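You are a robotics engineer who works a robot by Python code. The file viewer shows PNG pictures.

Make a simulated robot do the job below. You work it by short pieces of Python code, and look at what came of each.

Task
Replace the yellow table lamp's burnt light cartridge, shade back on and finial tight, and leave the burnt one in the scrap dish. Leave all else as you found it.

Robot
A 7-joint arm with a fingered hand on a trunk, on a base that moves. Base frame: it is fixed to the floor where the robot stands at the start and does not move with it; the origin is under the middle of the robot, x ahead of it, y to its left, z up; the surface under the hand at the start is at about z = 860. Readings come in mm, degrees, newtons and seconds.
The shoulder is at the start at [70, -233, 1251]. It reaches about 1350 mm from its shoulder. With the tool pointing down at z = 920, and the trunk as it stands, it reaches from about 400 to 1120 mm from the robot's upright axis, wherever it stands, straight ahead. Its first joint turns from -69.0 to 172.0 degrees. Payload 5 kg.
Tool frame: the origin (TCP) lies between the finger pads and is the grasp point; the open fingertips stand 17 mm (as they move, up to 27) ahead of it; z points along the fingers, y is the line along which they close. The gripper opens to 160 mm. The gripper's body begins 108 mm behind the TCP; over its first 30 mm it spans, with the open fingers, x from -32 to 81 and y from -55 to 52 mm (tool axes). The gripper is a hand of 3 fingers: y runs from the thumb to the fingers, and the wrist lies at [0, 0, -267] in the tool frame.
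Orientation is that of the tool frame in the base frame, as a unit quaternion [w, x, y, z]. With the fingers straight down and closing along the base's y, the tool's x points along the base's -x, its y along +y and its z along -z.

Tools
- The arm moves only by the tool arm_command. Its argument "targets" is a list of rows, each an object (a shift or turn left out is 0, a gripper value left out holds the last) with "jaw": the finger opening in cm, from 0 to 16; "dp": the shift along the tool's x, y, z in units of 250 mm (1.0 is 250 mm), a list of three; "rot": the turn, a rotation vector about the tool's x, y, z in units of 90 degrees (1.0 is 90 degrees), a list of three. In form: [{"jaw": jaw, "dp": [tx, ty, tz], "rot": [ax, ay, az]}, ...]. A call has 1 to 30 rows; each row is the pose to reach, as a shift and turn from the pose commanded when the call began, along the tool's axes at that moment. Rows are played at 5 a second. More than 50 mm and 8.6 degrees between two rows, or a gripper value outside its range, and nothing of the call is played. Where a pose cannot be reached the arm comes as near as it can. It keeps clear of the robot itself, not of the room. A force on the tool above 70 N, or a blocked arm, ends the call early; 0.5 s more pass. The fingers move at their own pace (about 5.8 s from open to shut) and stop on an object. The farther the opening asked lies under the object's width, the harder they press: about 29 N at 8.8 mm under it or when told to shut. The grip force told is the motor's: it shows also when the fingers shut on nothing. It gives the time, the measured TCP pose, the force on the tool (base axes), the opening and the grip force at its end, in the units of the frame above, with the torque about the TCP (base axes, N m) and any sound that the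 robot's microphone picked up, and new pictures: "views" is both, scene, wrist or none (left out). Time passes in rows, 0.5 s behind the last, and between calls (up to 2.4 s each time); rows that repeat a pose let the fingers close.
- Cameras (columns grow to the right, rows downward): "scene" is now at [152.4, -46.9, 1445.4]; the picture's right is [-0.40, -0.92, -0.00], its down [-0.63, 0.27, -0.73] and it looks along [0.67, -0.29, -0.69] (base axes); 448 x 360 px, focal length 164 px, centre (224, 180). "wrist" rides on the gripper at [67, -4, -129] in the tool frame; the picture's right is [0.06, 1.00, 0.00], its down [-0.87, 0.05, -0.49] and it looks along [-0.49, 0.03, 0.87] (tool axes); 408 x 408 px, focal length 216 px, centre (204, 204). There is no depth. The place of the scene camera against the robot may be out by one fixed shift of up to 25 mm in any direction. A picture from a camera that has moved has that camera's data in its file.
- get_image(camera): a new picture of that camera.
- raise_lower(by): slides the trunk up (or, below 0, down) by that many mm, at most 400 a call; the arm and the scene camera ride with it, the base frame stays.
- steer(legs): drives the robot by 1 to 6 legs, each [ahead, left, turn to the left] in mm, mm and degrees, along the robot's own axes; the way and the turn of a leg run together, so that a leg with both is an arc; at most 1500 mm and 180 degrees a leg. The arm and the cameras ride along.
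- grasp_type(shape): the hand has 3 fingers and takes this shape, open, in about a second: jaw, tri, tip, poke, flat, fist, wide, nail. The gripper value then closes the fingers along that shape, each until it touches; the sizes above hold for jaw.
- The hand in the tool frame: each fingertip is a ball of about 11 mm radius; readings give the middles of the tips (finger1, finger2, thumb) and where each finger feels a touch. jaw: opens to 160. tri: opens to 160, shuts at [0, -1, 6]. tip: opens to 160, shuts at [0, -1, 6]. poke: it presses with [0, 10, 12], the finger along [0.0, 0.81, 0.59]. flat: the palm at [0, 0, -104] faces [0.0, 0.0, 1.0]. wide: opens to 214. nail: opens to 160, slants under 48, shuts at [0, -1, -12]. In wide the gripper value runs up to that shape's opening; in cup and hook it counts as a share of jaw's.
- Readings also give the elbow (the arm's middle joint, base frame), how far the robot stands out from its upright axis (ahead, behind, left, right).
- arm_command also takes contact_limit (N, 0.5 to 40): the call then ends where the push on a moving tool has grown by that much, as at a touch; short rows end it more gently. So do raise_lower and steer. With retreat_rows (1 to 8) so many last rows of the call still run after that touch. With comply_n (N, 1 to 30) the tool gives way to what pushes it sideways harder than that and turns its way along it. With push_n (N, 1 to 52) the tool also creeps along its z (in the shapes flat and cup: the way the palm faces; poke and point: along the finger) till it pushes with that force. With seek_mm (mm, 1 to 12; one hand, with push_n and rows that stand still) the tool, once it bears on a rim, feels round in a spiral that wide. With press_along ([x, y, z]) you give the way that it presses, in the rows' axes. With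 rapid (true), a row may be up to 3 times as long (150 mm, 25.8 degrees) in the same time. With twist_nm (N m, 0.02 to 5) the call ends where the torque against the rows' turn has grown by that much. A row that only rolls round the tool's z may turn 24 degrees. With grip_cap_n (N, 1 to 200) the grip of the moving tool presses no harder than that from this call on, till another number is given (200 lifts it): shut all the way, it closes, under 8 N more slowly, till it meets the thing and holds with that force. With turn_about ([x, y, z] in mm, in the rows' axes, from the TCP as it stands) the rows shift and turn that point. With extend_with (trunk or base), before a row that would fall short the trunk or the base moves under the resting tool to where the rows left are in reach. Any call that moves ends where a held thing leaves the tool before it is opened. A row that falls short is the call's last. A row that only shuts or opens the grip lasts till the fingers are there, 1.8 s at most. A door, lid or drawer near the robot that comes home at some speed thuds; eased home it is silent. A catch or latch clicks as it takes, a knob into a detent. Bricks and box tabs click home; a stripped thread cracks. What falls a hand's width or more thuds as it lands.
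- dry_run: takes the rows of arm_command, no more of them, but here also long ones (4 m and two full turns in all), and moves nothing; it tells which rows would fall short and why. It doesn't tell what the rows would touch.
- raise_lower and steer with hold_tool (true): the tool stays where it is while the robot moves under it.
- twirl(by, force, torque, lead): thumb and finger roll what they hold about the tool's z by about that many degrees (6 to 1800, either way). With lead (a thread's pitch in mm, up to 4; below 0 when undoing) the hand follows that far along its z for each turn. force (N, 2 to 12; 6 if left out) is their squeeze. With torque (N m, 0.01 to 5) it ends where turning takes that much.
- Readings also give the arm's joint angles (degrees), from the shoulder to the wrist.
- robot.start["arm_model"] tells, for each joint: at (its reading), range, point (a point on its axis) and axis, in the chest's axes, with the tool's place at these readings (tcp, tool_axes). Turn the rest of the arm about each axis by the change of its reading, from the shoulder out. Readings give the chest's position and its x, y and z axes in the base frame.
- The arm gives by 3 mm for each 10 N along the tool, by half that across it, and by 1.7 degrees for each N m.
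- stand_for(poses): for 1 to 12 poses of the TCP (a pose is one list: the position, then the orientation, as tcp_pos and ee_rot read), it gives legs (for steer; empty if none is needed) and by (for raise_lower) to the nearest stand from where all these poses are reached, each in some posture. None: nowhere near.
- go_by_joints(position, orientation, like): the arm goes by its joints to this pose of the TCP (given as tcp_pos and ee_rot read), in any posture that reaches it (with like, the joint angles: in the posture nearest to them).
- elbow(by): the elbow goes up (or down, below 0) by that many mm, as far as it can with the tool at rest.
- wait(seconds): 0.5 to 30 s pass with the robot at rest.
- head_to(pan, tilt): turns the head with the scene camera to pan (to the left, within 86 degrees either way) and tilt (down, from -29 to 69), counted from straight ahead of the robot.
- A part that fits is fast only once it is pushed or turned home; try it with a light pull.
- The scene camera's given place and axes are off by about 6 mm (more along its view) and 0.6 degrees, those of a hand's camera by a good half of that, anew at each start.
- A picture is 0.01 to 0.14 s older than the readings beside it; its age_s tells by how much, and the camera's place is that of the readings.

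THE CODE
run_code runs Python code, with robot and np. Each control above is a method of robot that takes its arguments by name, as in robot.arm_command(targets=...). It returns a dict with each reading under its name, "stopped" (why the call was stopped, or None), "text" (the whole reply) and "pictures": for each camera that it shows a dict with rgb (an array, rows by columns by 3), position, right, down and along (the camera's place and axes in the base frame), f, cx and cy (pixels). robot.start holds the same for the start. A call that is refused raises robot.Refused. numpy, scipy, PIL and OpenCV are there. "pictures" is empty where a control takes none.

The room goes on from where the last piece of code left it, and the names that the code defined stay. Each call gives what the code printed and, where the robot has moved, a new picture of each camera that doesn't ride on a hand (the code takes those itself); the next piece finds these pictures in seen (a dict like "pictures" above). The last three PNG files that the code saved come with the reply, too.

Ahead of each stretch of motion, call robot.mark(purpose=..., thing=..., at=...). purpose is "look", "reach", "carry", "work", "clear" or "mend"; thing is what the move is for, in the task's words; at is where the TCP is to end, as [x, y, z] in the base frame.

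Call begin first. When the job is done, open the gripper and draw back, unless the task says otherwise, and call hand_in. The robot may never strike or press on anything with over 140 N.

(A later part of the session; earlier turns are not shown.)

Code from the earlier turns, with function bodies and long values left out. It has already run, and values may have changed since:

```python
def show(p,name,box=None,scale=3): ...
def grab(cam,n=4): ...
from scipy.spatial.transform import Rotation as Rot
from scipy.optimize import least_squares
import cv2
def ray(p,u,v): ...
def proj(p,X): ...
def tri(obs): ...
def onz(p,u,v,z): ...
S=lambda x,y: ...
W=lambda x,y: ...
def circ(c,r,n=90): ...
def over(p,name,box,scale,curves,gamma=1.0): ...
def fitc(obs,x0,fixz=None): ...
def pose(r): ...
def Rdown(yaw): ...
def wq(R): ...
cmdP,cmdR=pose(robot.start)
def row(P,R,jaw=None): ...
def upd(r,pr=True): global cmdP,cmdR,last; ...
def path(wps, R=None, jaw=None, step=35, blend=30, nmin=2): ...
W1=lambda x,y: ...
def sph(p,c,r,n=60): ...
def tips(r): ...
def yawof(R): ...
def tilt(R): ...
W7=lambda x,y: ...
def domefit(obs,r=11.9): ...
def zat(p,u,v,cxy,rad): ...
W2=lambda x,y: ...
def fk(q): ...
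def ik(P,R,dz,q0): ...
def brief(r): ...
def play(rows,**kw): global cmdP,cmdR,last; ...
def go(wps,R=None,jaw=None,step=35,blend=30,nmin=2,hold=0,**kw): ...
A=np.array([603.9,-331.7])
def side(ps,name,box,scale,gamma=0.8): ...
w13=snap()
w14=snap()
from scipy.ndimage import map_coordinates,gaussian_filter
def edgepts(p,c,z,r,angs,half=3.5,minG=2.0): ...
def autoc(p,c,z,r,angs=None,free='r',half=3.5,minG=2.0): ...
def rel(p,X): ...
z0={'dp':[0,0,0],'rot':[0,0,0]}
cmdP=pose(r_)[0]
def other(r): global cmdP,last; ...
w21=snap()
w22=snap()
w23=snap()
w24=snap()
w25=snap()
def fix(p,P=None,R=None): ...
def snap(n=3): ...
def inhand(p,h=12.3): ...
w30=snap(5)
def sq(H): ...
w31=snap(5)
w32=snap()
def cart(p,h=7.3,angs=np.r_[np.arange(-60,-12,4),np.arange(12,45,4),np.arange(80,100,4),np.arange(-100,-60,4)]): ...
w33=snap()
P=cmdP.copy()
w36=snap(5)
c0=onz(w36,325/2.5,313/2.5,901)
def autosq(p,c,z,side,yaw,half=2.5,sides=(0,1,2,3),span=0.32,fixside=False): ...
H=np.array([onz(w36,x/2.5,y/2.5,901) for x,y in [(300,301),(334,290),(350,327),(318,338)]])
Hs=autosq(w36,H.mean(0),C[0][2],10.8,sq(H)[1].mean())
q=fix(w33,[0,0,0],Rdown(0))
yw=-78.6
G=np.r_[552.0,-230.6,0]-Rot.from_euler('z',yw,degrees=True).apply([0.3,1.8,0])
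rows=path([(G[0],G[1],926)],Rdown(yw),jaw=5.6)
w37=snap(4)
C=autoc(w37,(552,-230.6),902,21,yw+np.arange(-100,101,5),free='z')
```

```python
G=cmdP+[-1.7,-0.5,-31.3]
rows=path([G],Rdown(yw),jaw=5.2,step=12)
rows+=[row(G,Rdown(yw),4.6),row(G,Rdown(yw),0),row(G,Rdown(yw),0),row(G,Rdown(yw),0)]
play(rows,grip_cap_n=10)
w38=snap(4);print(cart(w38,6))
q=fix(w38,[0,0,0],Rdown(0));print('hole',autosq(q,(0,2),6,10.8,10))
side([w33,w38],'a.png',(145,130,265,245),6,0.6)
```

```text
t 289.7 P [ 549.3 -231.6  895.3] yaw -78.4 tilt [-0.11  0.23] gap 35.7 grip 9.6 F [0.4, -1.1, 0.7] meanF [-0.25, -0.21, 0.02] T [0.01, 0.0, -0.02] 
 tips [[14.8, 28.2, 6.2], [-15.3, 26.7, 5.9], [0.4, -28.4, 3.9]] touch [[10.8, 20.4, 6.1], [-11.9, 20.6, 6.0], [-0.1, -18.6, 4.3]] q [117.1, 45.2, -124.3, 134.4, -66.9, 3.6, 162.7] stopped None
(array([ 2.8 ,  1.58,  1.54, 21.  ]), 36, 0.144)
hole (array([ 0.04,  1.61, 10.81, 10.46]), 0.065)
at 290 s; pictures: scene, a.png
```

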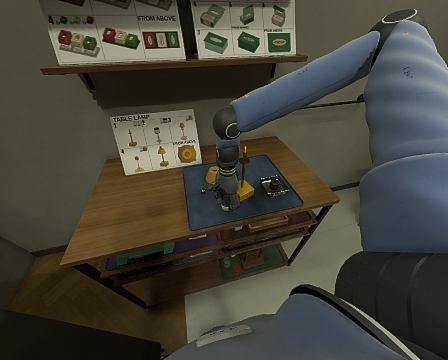

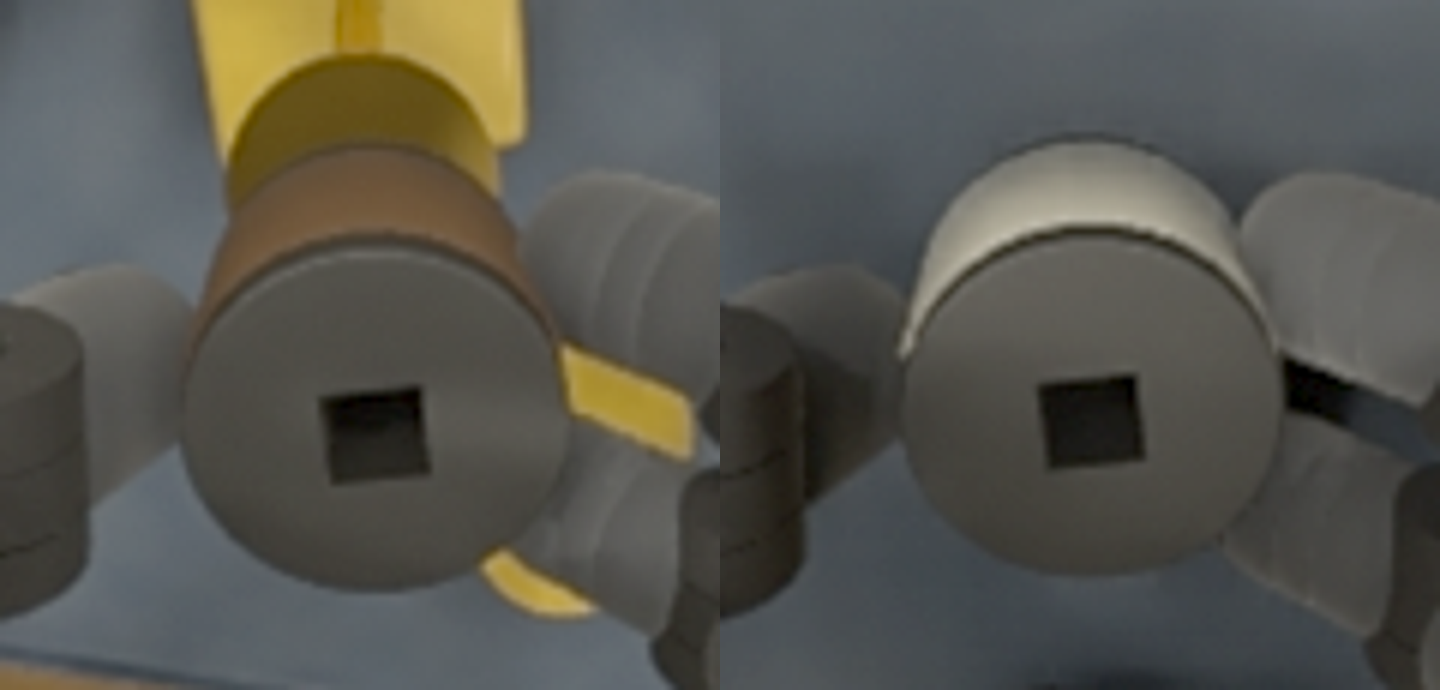

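```python
robot.mark(purpose='carry',thing='new light cartridge',at=[603.5,-334,1090])
go([(cmdP[0],cmdP[1],930),(552,-225,1178),(603.5,-334,1178),(603.5,-334,1162)],Rdown(0),step=32,blend=45)
w39=snap(4)
q=fix(w39,[0,0,0],Rdown(0));print('hole',autosq(q,(0,2),5.7,10.8,10))
def lampfit(p,fl=True):
    P=pose(p['r'])[0]
    b=autosq(p,A,903,85,10.4,sides=(1,2,3),span=.25,half=3)
    print('base rel',b[0][:2]-P[:2],b)
    if fl:
        f=autoc(p,b[0][:2]+[.9,0],1060,23,np.arange(105,256,5),half=2.5);print('flange rel',f[0][:2]-P[:2],f)
for p in (w30,w31,w33,w39): lampfit(p)
P=pose(w31['r'])[0]
print('stud w31',[onz(w31,160+512/11,145+918/11,z)-P for z in (1123,1125,1127)])
P=pose(w30['r'])[0]
print('stud w30',[onz(w30,165+493/12,110+865/12,z)-P for z in (1123,1125,1127)])
side([w33,w39],'a.png',(145,90,265,245),6,0.6)
```

```text
t 293.5 P [ 604.1 -333.7 1162. ] yaw -0.1 tilt [0.   0.23] gap 34.7 grip 9.2 F [0.2, -0.1, -0.5] meanF None T [0.01, -0.03, 0.03] 
 tips [[14.8, 28.2, 6.2], [-15.3, 26.7, 5.9], [-0.1, -28.0, 5.6]] touch [[10.9, 20.8, 5.4], [-11.7, 19.8, 6.9], [0.5, -19.6, 3.7]] q [148.9, 48.9, -132.2, 122.6, -76.6, 32.7, 63.8] stopped None
hole (array([ 0.07,  1.6 , 10.85, 10.68]), 0.063)
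base rel [-1.74  0.74] (array([ 602.76, -331.96,   84.65,   10.51]), 0.156)
flange rel [-2.43  1.06] (array([ 602.07, -331.64, 1060.  ,   21.22]), 31, 0.013)
base rel [-1.92  0.24] (array([ 602.68, -333.06,   84.56,   10.19]), 0.106)
flange rel [-0.87  0.86] (array([ 603.73, -332.44, 1060.  ,   21.44]), 31, 0.057)
base rel [-1.65  0.19] (array([ 601.95, -332.81,   84.79,   10.6 ]), 0.142)
flange rel [-0.64  0.93] (array([ 602.96, -332.07, 1060.  ,   21.59]), 31, 0.066)
base rel [-0.53  1.71] (array([ 603.57, -331.99,   84.62,   10.12]), 0.15)
flange rel [-0.82  2.14] (array([ 603.28, -331.56, 1060.  ,   21.5 ]), 31, 0.095)
stud w31 [array([ 1.18,  1.1 , 35.4 ]), array([-0.25,  0.98, 37.4 ]), array([-1.68,  0.86, 39.4 ])]
stud w30 [array([ -0.21,   1.25, -23.1 ]), array([ -1.07,   1.18, -21.1 ]), array([ -1.94,   1.1 , -19.1 ])]
at 293 s; pictures: scene, a.png
```

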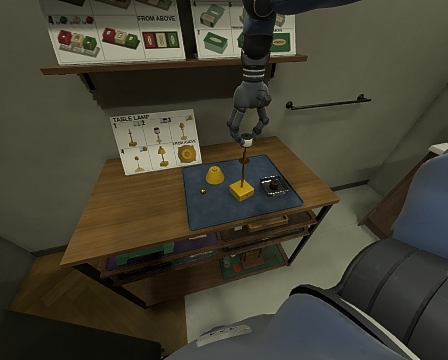

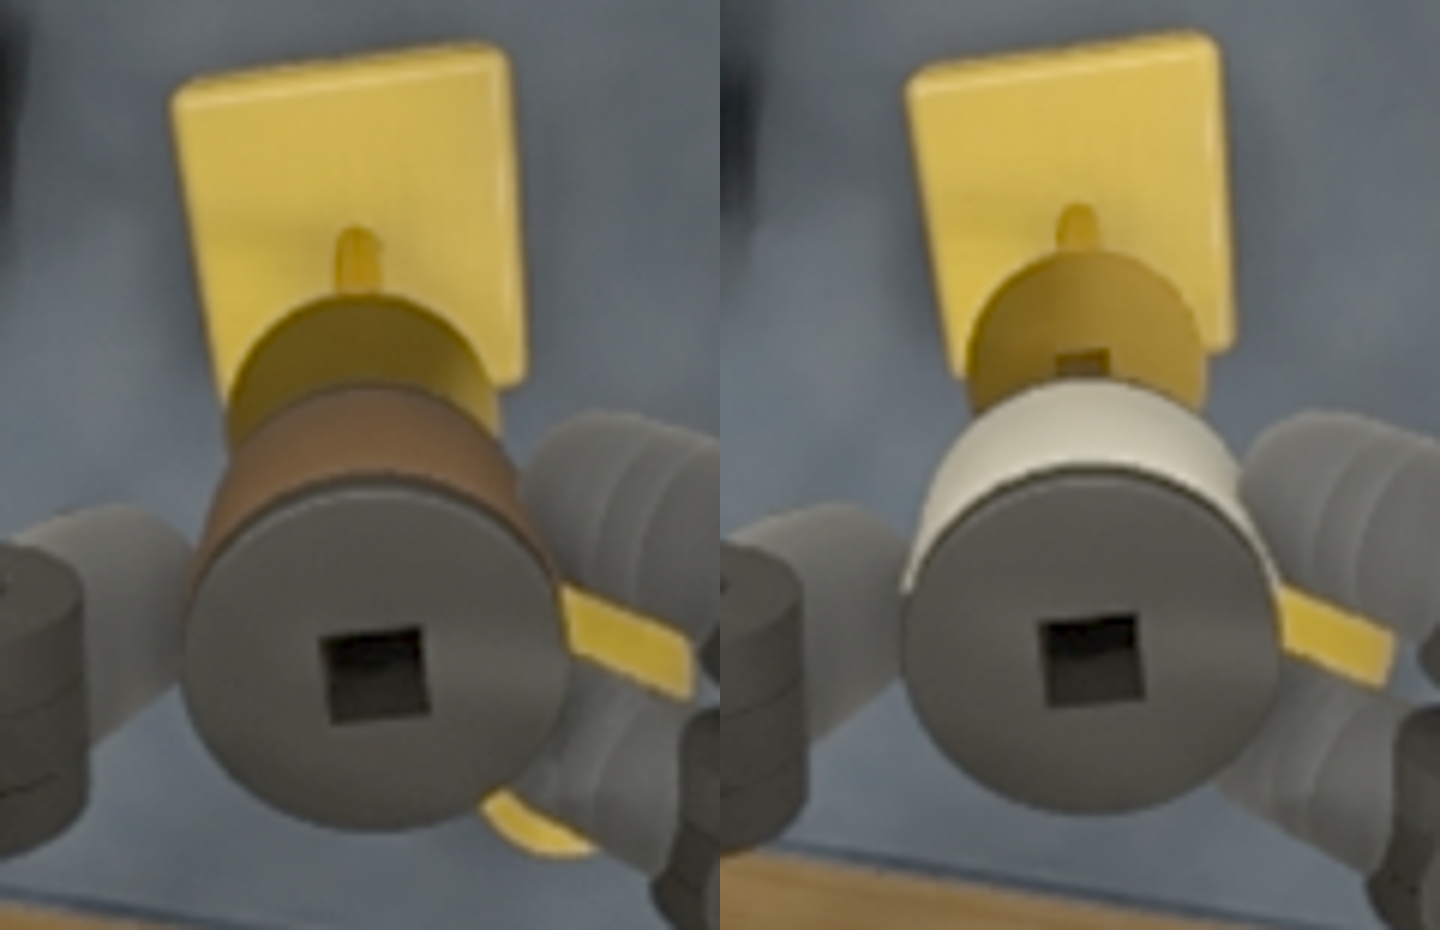

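```python
P=cmdP+[-0.3,0.4,0]
zs=[1160,1157,1154,1150,1145,1140,1135,1131.5,1129.5,1128,1126.5,1125,1123,1120,1115,1110,1105,1100,1096,1093.5,1091.5,1090,1088.5,1087]
play([row((P[0],P[1],z),Rdown(-0.2)) for z in zs],contact_limit=2.5)
w40=snap(4)
q=fix(w40,[0,0,0],Rdown(0));print('hole',autosq(q,(0,2),5.7,10.8,10));lampfit(w40)
side([w39,w40],'a.png',(145,90,265,245),6,0.6)
```

```text
t 298.5 P [ 602.6 -333.2 1091.6] yaw -0.1 tilt [0.   0.11] gap 34.7 grip 9.8 F [0.1, 0.0, 2.0] meanF None T [-0.04, 0.0, -0.02] 
 tips [[14.8, 28.2, 6.2], [-15.3, 26.7, 5.9], [-0.1, -28.0, 5.6]] touch [[11.6, 19.5, 5.9], [-12.6, 19.6, 5.9], [0.2, -18.9, 5.0]] q [143.3, 50.3, -133.0, 125.4, -73.1, 25.9, 66.7] stopped stopped in row 23: the force on the tool changed by as much as was asked; the commanded pose now lies on the row's line, as far along as the tool got
  >> stopped in row 23: the force on the tool changed by as much as was asked; the commanded pose now lies on the row's line, as far along as the tool got
hole (array([ 1.55,  1.27, 10.52, 11.58]), 0.157)
base rel [0.95 0.87] (array([ 603.55, -332.33,   84.82,   10.4 ]), 0.126)
flange rel [2.03 1.64] (array([ 604.63, -331.56, 1060.  ,   21.88]), 31, 0.067)
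at 299 s; pictures: scene, a.png
```

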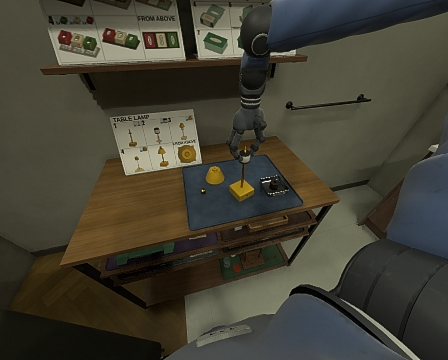

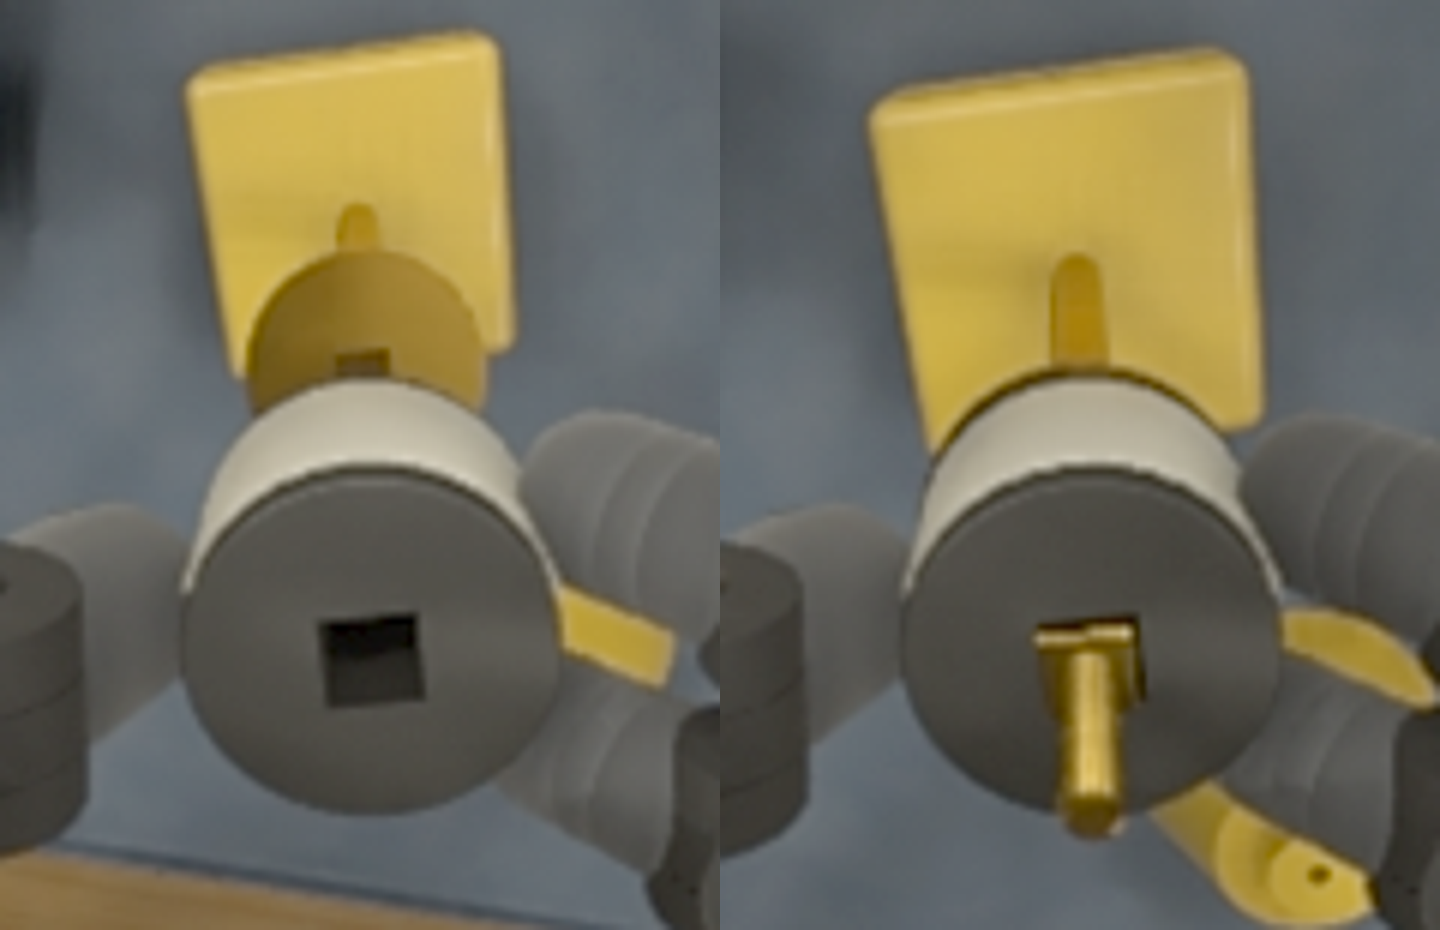

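```python
robot.mark(purpose='clear',thing='new light cartridge',at=[603,-333,1165])
P=cmdP.copy()
play([row(P,cmdR,4.3),row(P,cmdR,5.0),row(P+[0,0,4],cmdR,5.6),row(P+[0,0,20],cmdR,6.2),row(P+[0,0,48],cmdR,6.8),row(P+[0,0,68],cmdR,7.4),row(P+[0,0,74],cmdR,7.8)])
w41=snap(4);lampfit(w41);print(autoc(w41,A,1096,21,np.arange(-90,91,5)))
side([w30,w41],'b.png',(165,100,245,200),9,0.6)
robot.mark(purpose='reach',thing='shade',at=[757,-255,918])
other(robot.grasp_type(shape='nail'))
go([(757,-255,1165),(757,-255,940)],Rdown(0),jaw=3.0,step=20,blend=70)
w42=snap(4)
C=autoc(w42,(757,-255),931.3,14,half=5);print(C,C[0][:3]-cmdP);C2=autoc(w42,C[0][:2],866,49.7,np.arange(100,261,4),free='z',half=4);print(C2,C2[0][:3]-cmdP)
over(w42,'a.png',(100,70,310,280),5,[],0.7)
```

```text
t 301.2 P [ 603.8 -333.9 1164.7] yaw -0.1 tilt [0.   0.23] gap 76.7 grip 0.1 F [0.3, -0.6, -0.6] meanF None T [-0.01, 0.0, 0.02] 
 tips [[14.6, 48.7, 5.9], [-14.6, 48.7, 5.9], [0.0, -51.4, 4.7]] touch None q [148.5, 49.1, -131.1, 122.4, -77.5, 32.8, 63.7] stopped None
base rel [-1.    1.11] (array([ 602.8 , -332.79,   84.51,   10.18]), 0.134)
flange rel [-0.75  1.6 ] (array([ 603.05, -332.3 , 1060.  ,   20.3 ]), 31, 0.111)
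(array([ 602.9 , -331.88, 1096.  ,   20.95]), 37, 0.036)
t 302.1 P [ 603.6 -333.7 1164.8] yaw -0.1 tilt [0.   0.23] gap 158.6 grip 0.0 F [0.0, 0.7, 0.1] meanF None T [-0.03, -0.02, 0.01] 
 tips [[15.1, 89.0, 6.9], [-14.7, 89.3, 6.5], [0.0, -90.4, 4.6]] touch None q [148.5, 49.1, -131.1, 122.4, -77.5, 32.8, 63.7] stopped None
t 307.6 P [ 757.  -253.9  939. ] yaw -0.0 tilt [-0.11  0.23] gap 30.1 grip 0.0 F [0.3, 0.2, 0.0] meanF None T [0.01, 0.02, -0.02] 
 tips [[14.5, 24.7, -11.3], [-15.0, 24.9, -10.9], [-0.2, -27.8, -13.5]] touch None q [118.0, 38.3, -125.5, 106.5, -67.5, 15.8, 64.6] stopped None
(array([ 757.94, -254.51,  931.3 ,   13.89]), 71, 0.071) [ 0.94 -0.61 -7.7 ]
(array([ 758.36, -254.54,  864.81,   49.7 ]), 41, 0.068) [  1.36  -0.64 -74.19]
at 308 s; pictures: scene, b.png, a.png
```

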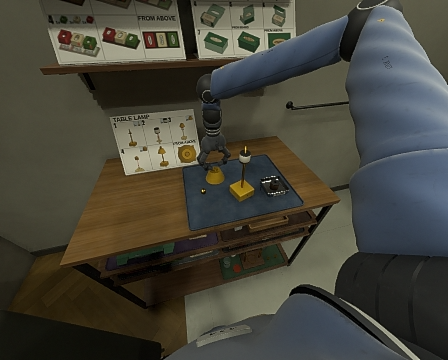

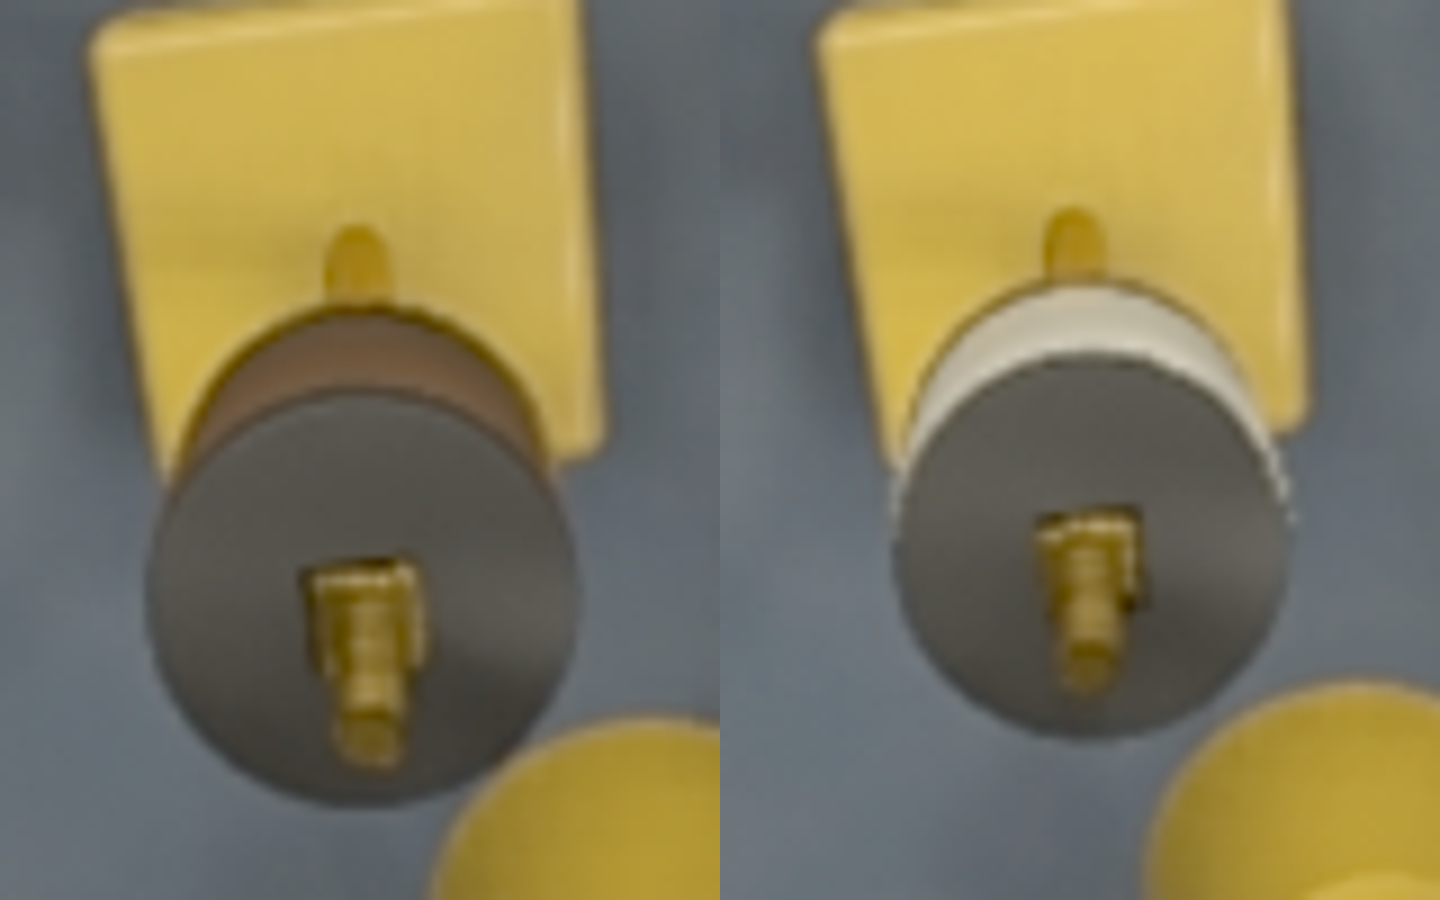

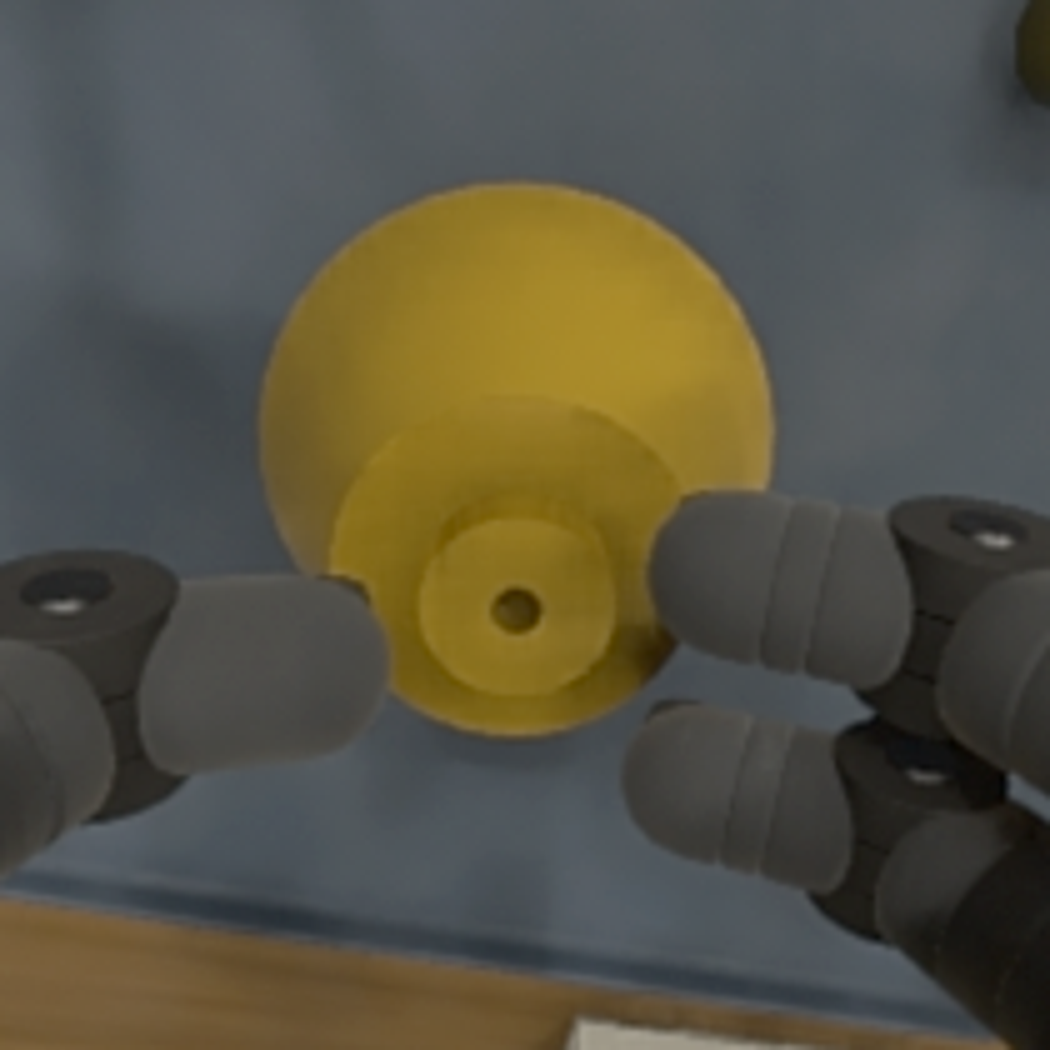

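```python
P=cmdP+[1.4,-0.7,0]
play([row((P[0],P[1],z),Rdown(0)) for z in (936,931,926,923,921,920,919,918,917,916,915,914)],contact_limit=3)
w43=snap();print(inhand(w43))
play([dict(z0,jaw=0)]*5,push_n=4,grip_cap_n=12)
w44=snap();print(inhand(w44))
robot.mark(purpose='carry',thing='shade',at=[603.5,-332,1102])
P=cmdP.copy()
play([row(P+[0,0,d],cmdR) for d in (1.5,4,8,13,17,19)])
w45=snap();print(inhand(w45))
side([w25,w45],'a.png',(145,110,265,245),6)
```

```text
t 310.1 P [ 756.9 -256.2  918.4] yaw -0.0 tilt [-0.11  0.23] gap 30.2 grip 0.0 F [-0.5, -0.1, 0.4] meanF None T [0.01, 0.0, 0.02] 
 tips [[15.4, 25.6, -12.2], [-14.2, 26.1, -12.4], [0.2, -27.7, -12.5]] touch [[12.2, 18.3, -0.5], None, None] q [116.2, 38.4, -125.6, 106.1, -66.7, 14.3, 64.4] stopped stopped in row 10: the force on the tool changed by as much as was asked; the commanded pose now lies on the row's line, as far along as the tool got
  >> stopped in row 10: the force on the tool changed by as much as was asked; the commanded pose now lies on the row's line, as far along as the tool got
(array([-0.05,  0.56, 12.3 , 13.93]), 0.064, array([  0.17,   0.23, -53.51,  49.7 ]), 0.052)
t 312.6 P [ 757.3 -256.2  917.9] yaw -0.1 tilt [-0.11  0.23] gap 15.9 grip 12.2 F [0.2, 0.0, 4.2] meanF [-0.65, -0.43, 4.38] T [0.13, -0.01, -0.02] 
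 tips [[14.8, 17.7, -11.9], [-14.4, 17.1, -12.7], [0.8, -21.0, -13.9]] touch [[9.4, 11.1, -3.8], [-9.0, 11.1, -4.0], [0.7, -13.3, -11.8]] q [116.1, 38.5, -125.5, 106.0, -66.5, 14.3, 64.3] stopped None
(array([ 0.12,  0.05, 12.3 , 14.03]), 0.06, array([  0.06,  -0.61, -52.89,  49.7 ]), 0.073)
t 314.2 P [ 758.4 -254.9  936.8] yaw -0.1 tilt [-0.11  0.11] gap 14.7 grip 12.4 F [0.8, 0.0, -0.6] meanF None T [0.0, 0.0, -0.01] 
 tips [[16.0, 17.3, -10.4], [-14.8, 17.5, -11.5], [-0.4, -21.0, -13.3]] touch [[8.5, 9.7, -5.4], [-9.0, 10.6, -5.5], [-0.2, -12.7, -11.5]] q [117.2, 38.5, -124.8, 106.1, -67.9, 15.4, 64.2] stopped None
(array([-0.16,  0.61, 12.3 , 13.95]), 0.084, array([  0.13,  -1.75, -53.18,  49.7 ]), 0.074)
at 314 s; pictures: scene, a.png
```

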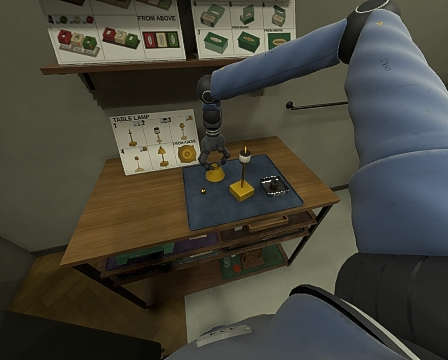

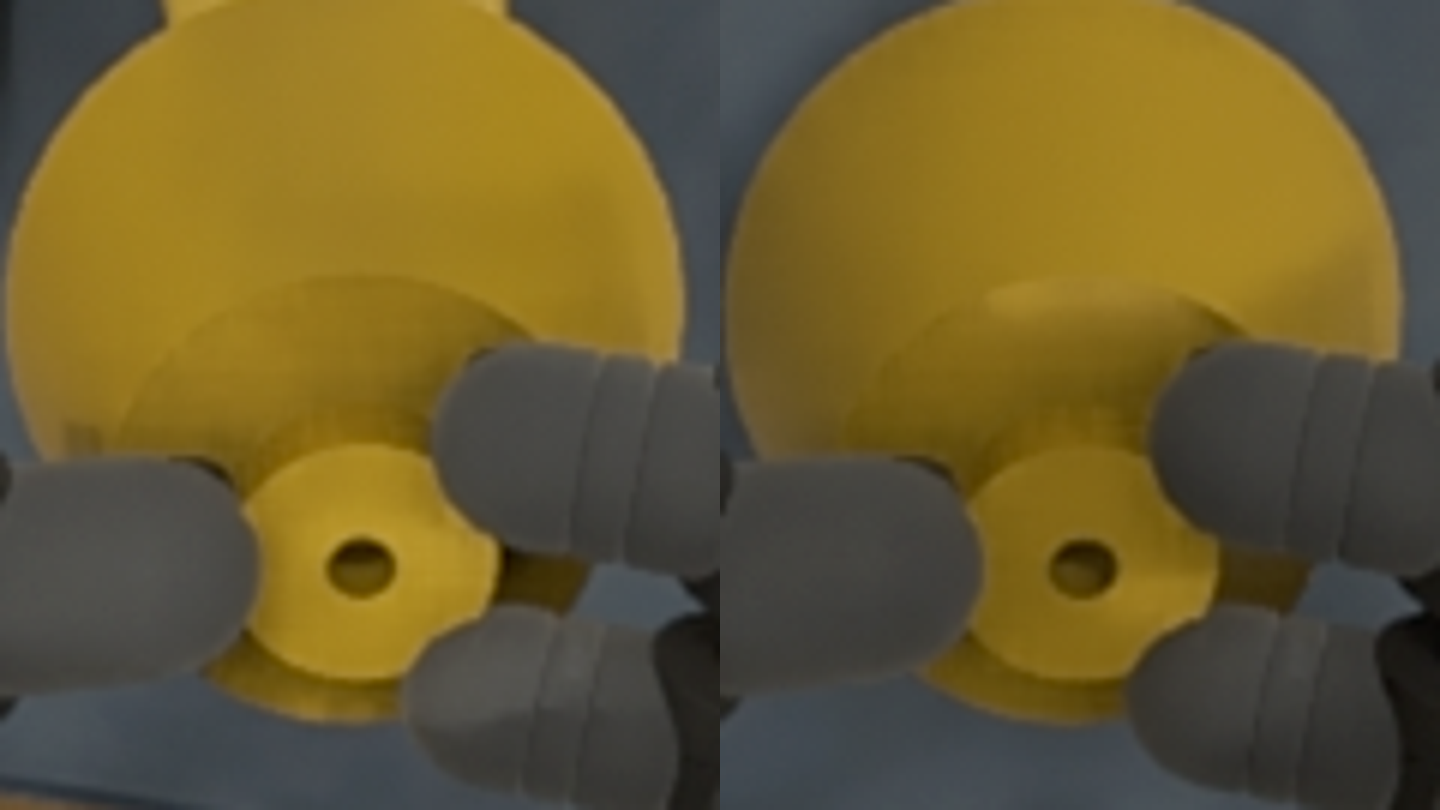

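```python
r_=go([(cmdP[0],cmdP[1],1203),(603.4,-332.4,1203),(603.4,-332.4,1130)],Rdown(0),step=18,blend=45)
w46=snap(5);print(inhand(w46))
side([w24,w46],'a.png',(0,0,408,408),1.9,0.7)
```

```text
t 320.5 P [ 602.5 -333.5 1129.3] yaw -0.1 tilt [-0.11 -0.11] gap 15.1 grip 11.9 F [-0.1, -0.5, -0.8] meanF None T [0.0, -0.01, 0.0] 
 tips [[14.9, 17.0, -12.1], [-15.2, 16.8, -12.4], [-0.4, -21.0, -13.3]] touch [[9.4, 10.5, -3.8], [-9.2, 10.3, -4.6], [-0.3, -13.4, -10.9]] q [145.1, 49.9, -130.8, 123.9, -76.5, 29.5, 65.1] stopped None
(array([-0.06,  0.25, 12.3 , 13.91]), 0.07, array([ -0.2 ,  -1.77, -52.97,  49.7 ]), 0.07)
at 321 s; pictures: scene, a.png
```

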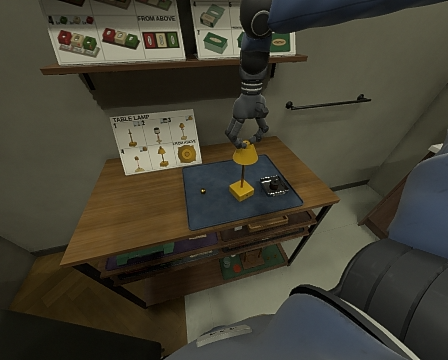

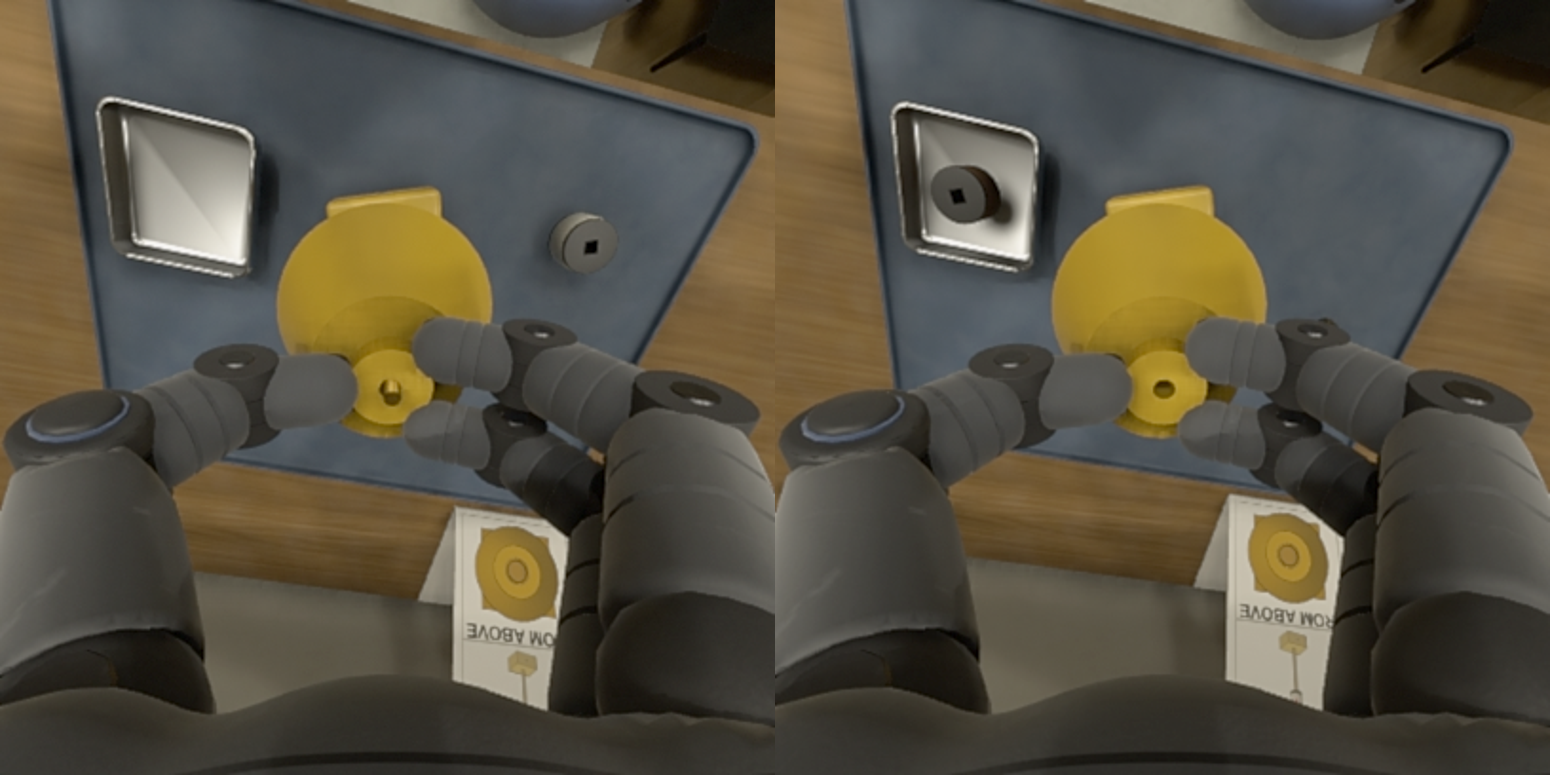

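```python
def prep(p,s=0.8):
    g=np.log(p['rgb'].astype(float)+8)
    return [gaussian_filter(g[...,k],s)-gaussian_filter(g[...,k],5) for k in range(3)]
handmask=np.zeros((408,408),np.uint8)
cv2.fillPoly(handmask,[np.array([(0,192),(90,168),(138,160),(138,92),(268,92),(268,150),(340,155),(408,195),(408,408),(280,408),(275,262),(200,238),(150,238),(135,242),(112,262),(125,408),(0,408)])],1)
ref=w30
mc=np.array([[501.4,-58],[912,-107],[835,-620],[430,-558]],float)
gx,gy=np.meshgrid(np.arange(430,930,1.5),np.arange(-680,10,1.5));XY=np.stack([gx.ravel(),gy.ravel()],-1)
dist=np.array([cv2.pointPolygonTest(mc.astype(np.float32),(float(x),float(y)),True) for x,y in XY])
sel=(dist<14)&(dist>-14)&~((XY[:,0]>890)&(XY[:,1]>-245))
GP=np.c_[XY[sel],np.full(sel.sum(),866.)]
def vis(p,X):
    uv=proj(p,X);ok=(uv>4).all(1)&(uv<403).all(1);ij=np.clip(uv,0,407).astype(int)
    return ok&(handmask[ij[:,1],ij[:,0]]==0)
def samp(I,uv): return np.concatenate([map_coordinates(c_,[uv[:,1]-.5,uv[:,0]-.5],order=1,mode='nearest') for c_ in I])
def register(p):
    P,R=pose(p['r']);X=GP[vis(ref,GP)&vis(fix(p),GP)];x=np.zeros(6)
    mk=lambda x:fix(p,P+x[:3],Rot.from_rotvec(x[3:]/300)*R)
    for s in (1.5,0.8):
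        T=samp(prep(ref,s),proj(ref,X));I=prep(p,s)
        f=lambda x:samp(I,proj(mk(x),X))-T
        def jac(x): return np.stack([(f(x+0.2*e)-f(x-0.2*e))/0.4 for e in np.eye(6)],-1)
        x=least_squares(f,x,jac=jac,loss='soft_l1',f_scale=0.03).x
    q=mk(x);q['P']=P+x[:3];q['R']=Rot.from_rotvec(x[3:]/300)*R
    return q
regs={}
for nm,p in dict(w14=w14,w21=w21,w22=w22,w24=w24,w25=w25,w31=w31,w40=w40,w41=w41,w46=w46).items():
    q=regs[nm]=register(p);print(nm,q['P'],q['P']-pose(p['r'])[0],tilt(q['R']),tilt(pose(p['r'])[1]))
studobs=[(ref,165+493/12,110+865/12),(regs['w31'],160+512/11,145+918/11),(regs['w14'],192+478/30,170+575/30),(regs['w22'],110+571/6,110+625/6),(regs['w24'],145+(1089-720)/6,110+598/6),(regs['w40'],145+(1091-720)/6,90+814/6),(regs['w41'],165+(1087-720)/9,100+668/9),(regs['w21'],110+573/6,90+574/6)]
print(tri(studobs));print(np.array([onz(*o,1125) for o in studobs]))
```

```text
w14 [ 601.63 -333.12 1138.87] [-0.47  2.08  0.17] [-0.13 -0.1 ] [-0.11  0.  ]
w21 [ 602.73 -332.49 1142.49] [-1.37 -0.09 -0.91] [-0.12  0.04] [-0.11 -0.  ]
w22 [ 603.49 -330.87 1101.13] [-0.71  1.83 -0.57] [-0.15 -0.1 ] [-0.11 -0.  ]
w24 [ 603.23 -331.68 1106.89] [-0.57  0.92 -0.91] [-0.16 -0.09] [-0.11  0.  ]
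w25 [ 602.56 -331.16 1124.87] [-0.54 -0.76 -0.53] [-0.13  0.12] [-0.11 -0.  ]
w31 [ 603.   -331.64 1087.71] [-1.6   1.66  0.11] [-0.22 -0.12] [-0.23  0.  ]
w40 [ 602.85 -331.52 1090.86] [ 0.25  1.68 -0.74] [0.17 0.  ] [0.   0.11]
w41 [ 602.82 -331.71 1165.58] [-0.98  2.19  0.88] [0.27 0.06] [0.   0.23]
w46 [ 602.58 -332.39 1129.26] [ 0.08  1.11 -0.04] [-0.12 -0.14] [-0.11 -0.11]
(array([ 603.73, -330.71, 1123.75]), [0.8, 0.2, 0.3, 0.2, 0.3, 0.5, 0.3, 0.9])
[[ 603.43 -331.52 1125.  ]
 [ 602.82 -330.57 1125.  ]
 [ 602.94 -330.52 1125.  ]
 [ 602.91 -330.52 1125.  ]
 [ 603.02 -330.49 1125.  ]
 [ 602.88 -330.32 1125.  ]
 [ 603.37 -330.49 1125.  ]
 [ 603.   -331.68 1125.  ]]
at 321 s; pictures: none, as the robot has not moved
```

```python
P=cmdP+[0.6,1.7,0]
zs=[1129.3,1129,1128,1126.5,1125,1123.5,1121.5,1119,1116,1113,1110,1107,1105,1103.5,1102.5,1101.5,1100.5,1099.5,1098.5]
play([row((P[0],P[1],z),Rdown(0)) for z in zs],contact_limit=2.5)
w47=snap(4);print(inhand(w47))
side([w23,w47],'a.png',(145,90,265,245),6,0.8)
```

```text
t 324.6 P [ 603.2 -331.9 1102.4] yaw -0.1 tilt [-0.11 -0.11] gap 15.1 grip 11.6 F [0.3, -0.1, -1.0] meanF None T [0.01, 0.0, 0.03] 
 tips [[14.9, 17.0, -12.1], [-15.2, 16.8, -12.4], [-0.1, -22.0, -12.8]] touch [[8.8, 9.7, -4.0], [-9.9, 10.1, -3.8], [-0.3, -13.4, -10.1]] q [142.8, 50.4, -131.0, 124.9, -75.0, 26.9, 66.3] stopped stopped in row 18: the force on the tool changed by as much as was asked; the commanded pose now lies on the row's line, as far along as the tool got
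  >> stopped in row 18: the force on the tool changed by as much as was asked; the commanded pose now lies on the row's line, as far along as the tool got
(array([-0.23, -0.32, 12.3 , 13.91]), 0.054, array([ -0.19,  -0.24, -53.39,  49.7 ]), 0.082)
at 325 s; pictures: scene, a.png
```

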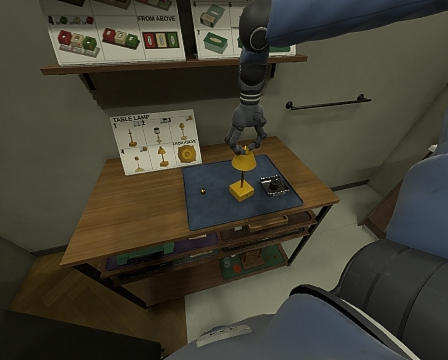

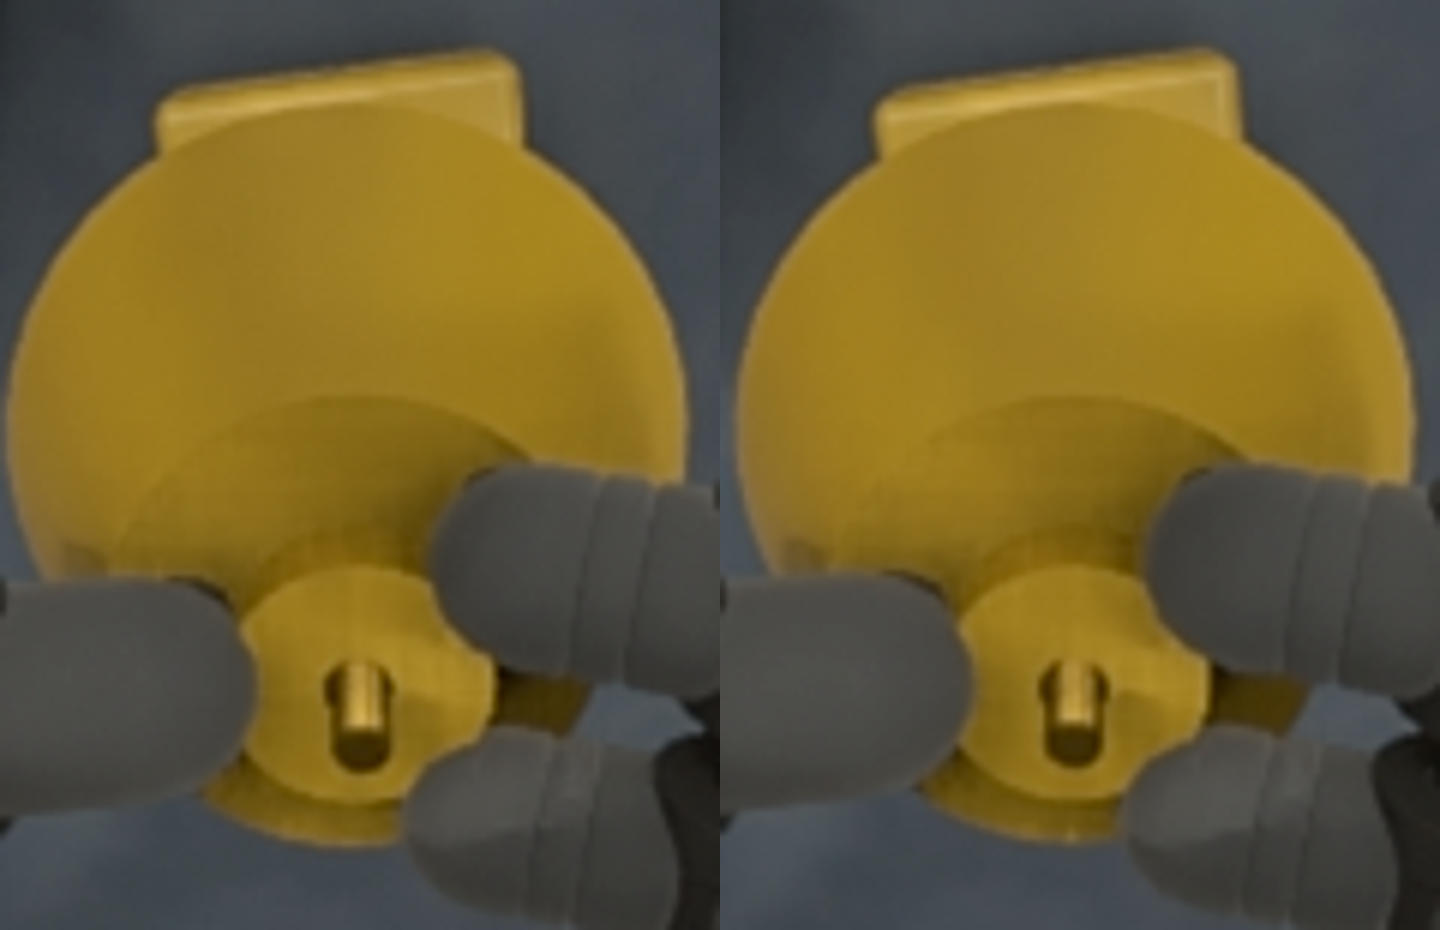

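```python
robot.mark(purpose='clear',thing='shade',at=[603,-332,1165])
P=cmdP.copy()
play([row(P,cmdR,2.2),row(P,cmdR,2.8),row(P+[0,0,4],cmdR,3.3),row(P+[0,0,18],cmdR,3.6),row(P+[0,0,42],cmdR,3.8),row(P+[0,0,58],cmdR,4.0),row(P+[0,0,62],cmdR,4.0)])
w48=snap(4)
print(autoc(w48,A,1114,14),autoc(w48,A,1103.5,27.7),autoc(w48,A,1049,49.7,np.arange(100,261,4)))
over(w48,'b.png',(185,150,225,195),20,[],0.8)
robot.mark(purpose='reach',thing='finial',at=[680,-165.5,884])
other(robot.grasp_type(shape='tip'))
go([(680,-165.5,1165),(680,-165.5,919)],Rdown(0),jaw=4.0,step=26,blend=50)
w49=snap(4)
side([w13,w49],'a.png',(150,110,260,240),6,0.7)
```

```text
t 327.4 P [ 603.  -333.1 1164.7] yaw -0.1 tilt [-0.11 -0.11] gap 38.1 grip 0.1 F [0.1, 0.1, -0.6] meanF None T [-0.02, 0.01, -0.02] 
 tips [[15.2, 30.4, -12.6], [-13.9, 30.6, -11.9], [0.1, -31.6, -13.4]] touch None q [147.2, 49.3, -129.4, 122.3, -78.9, 32.7, 63.7] stopped None
(array([ 603.67, -331.87, 1114.  ,   14.  ]), 72, 0.014) (array([ 603.63, -331.96, 1103.5 ,   28.  ]), 67, 0.091) (array([ 603.43, -332.1 , 1049.  ,   49.85]), 41, 0.108)
t 328.3 P [ 603.  -332.9 1164.7] yaw -0.1 tilt [-0.11 -0.11] gap 153.7 grip 0.1 F [0.1, 0.0, 0.4] meanF None T [-0.01, 0.01, 0.04] 
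 tips [[15.1, 89.2, 6.5], [-15.5, 89.1, 6.0], [-0.4, -88.2, 6.4]] touch None q [147.2, 49.3, -129.4, 122.4, -78.9, 32.7, 63.7] stopped None
t 333.1 P [ 681.3 -165.   919.6] yaw -0.1 tilt [-0.11 -0.11] gap 42.2 grip 0.2 F [0.6, 0.3, -0.2] meanF None T [0.02, -0.03, 0.0] 
 tips [[15.5, 30.3, 5.6], [-15.4, 30.2, 5.8], [0.4, -32.4, 3.6]] touch None q [117.6, 33.1, -124.5, 116.8, -63.8, 12.3, 79.6] stopped None
at 333 s; pictures: scene, b.png, a.png
```

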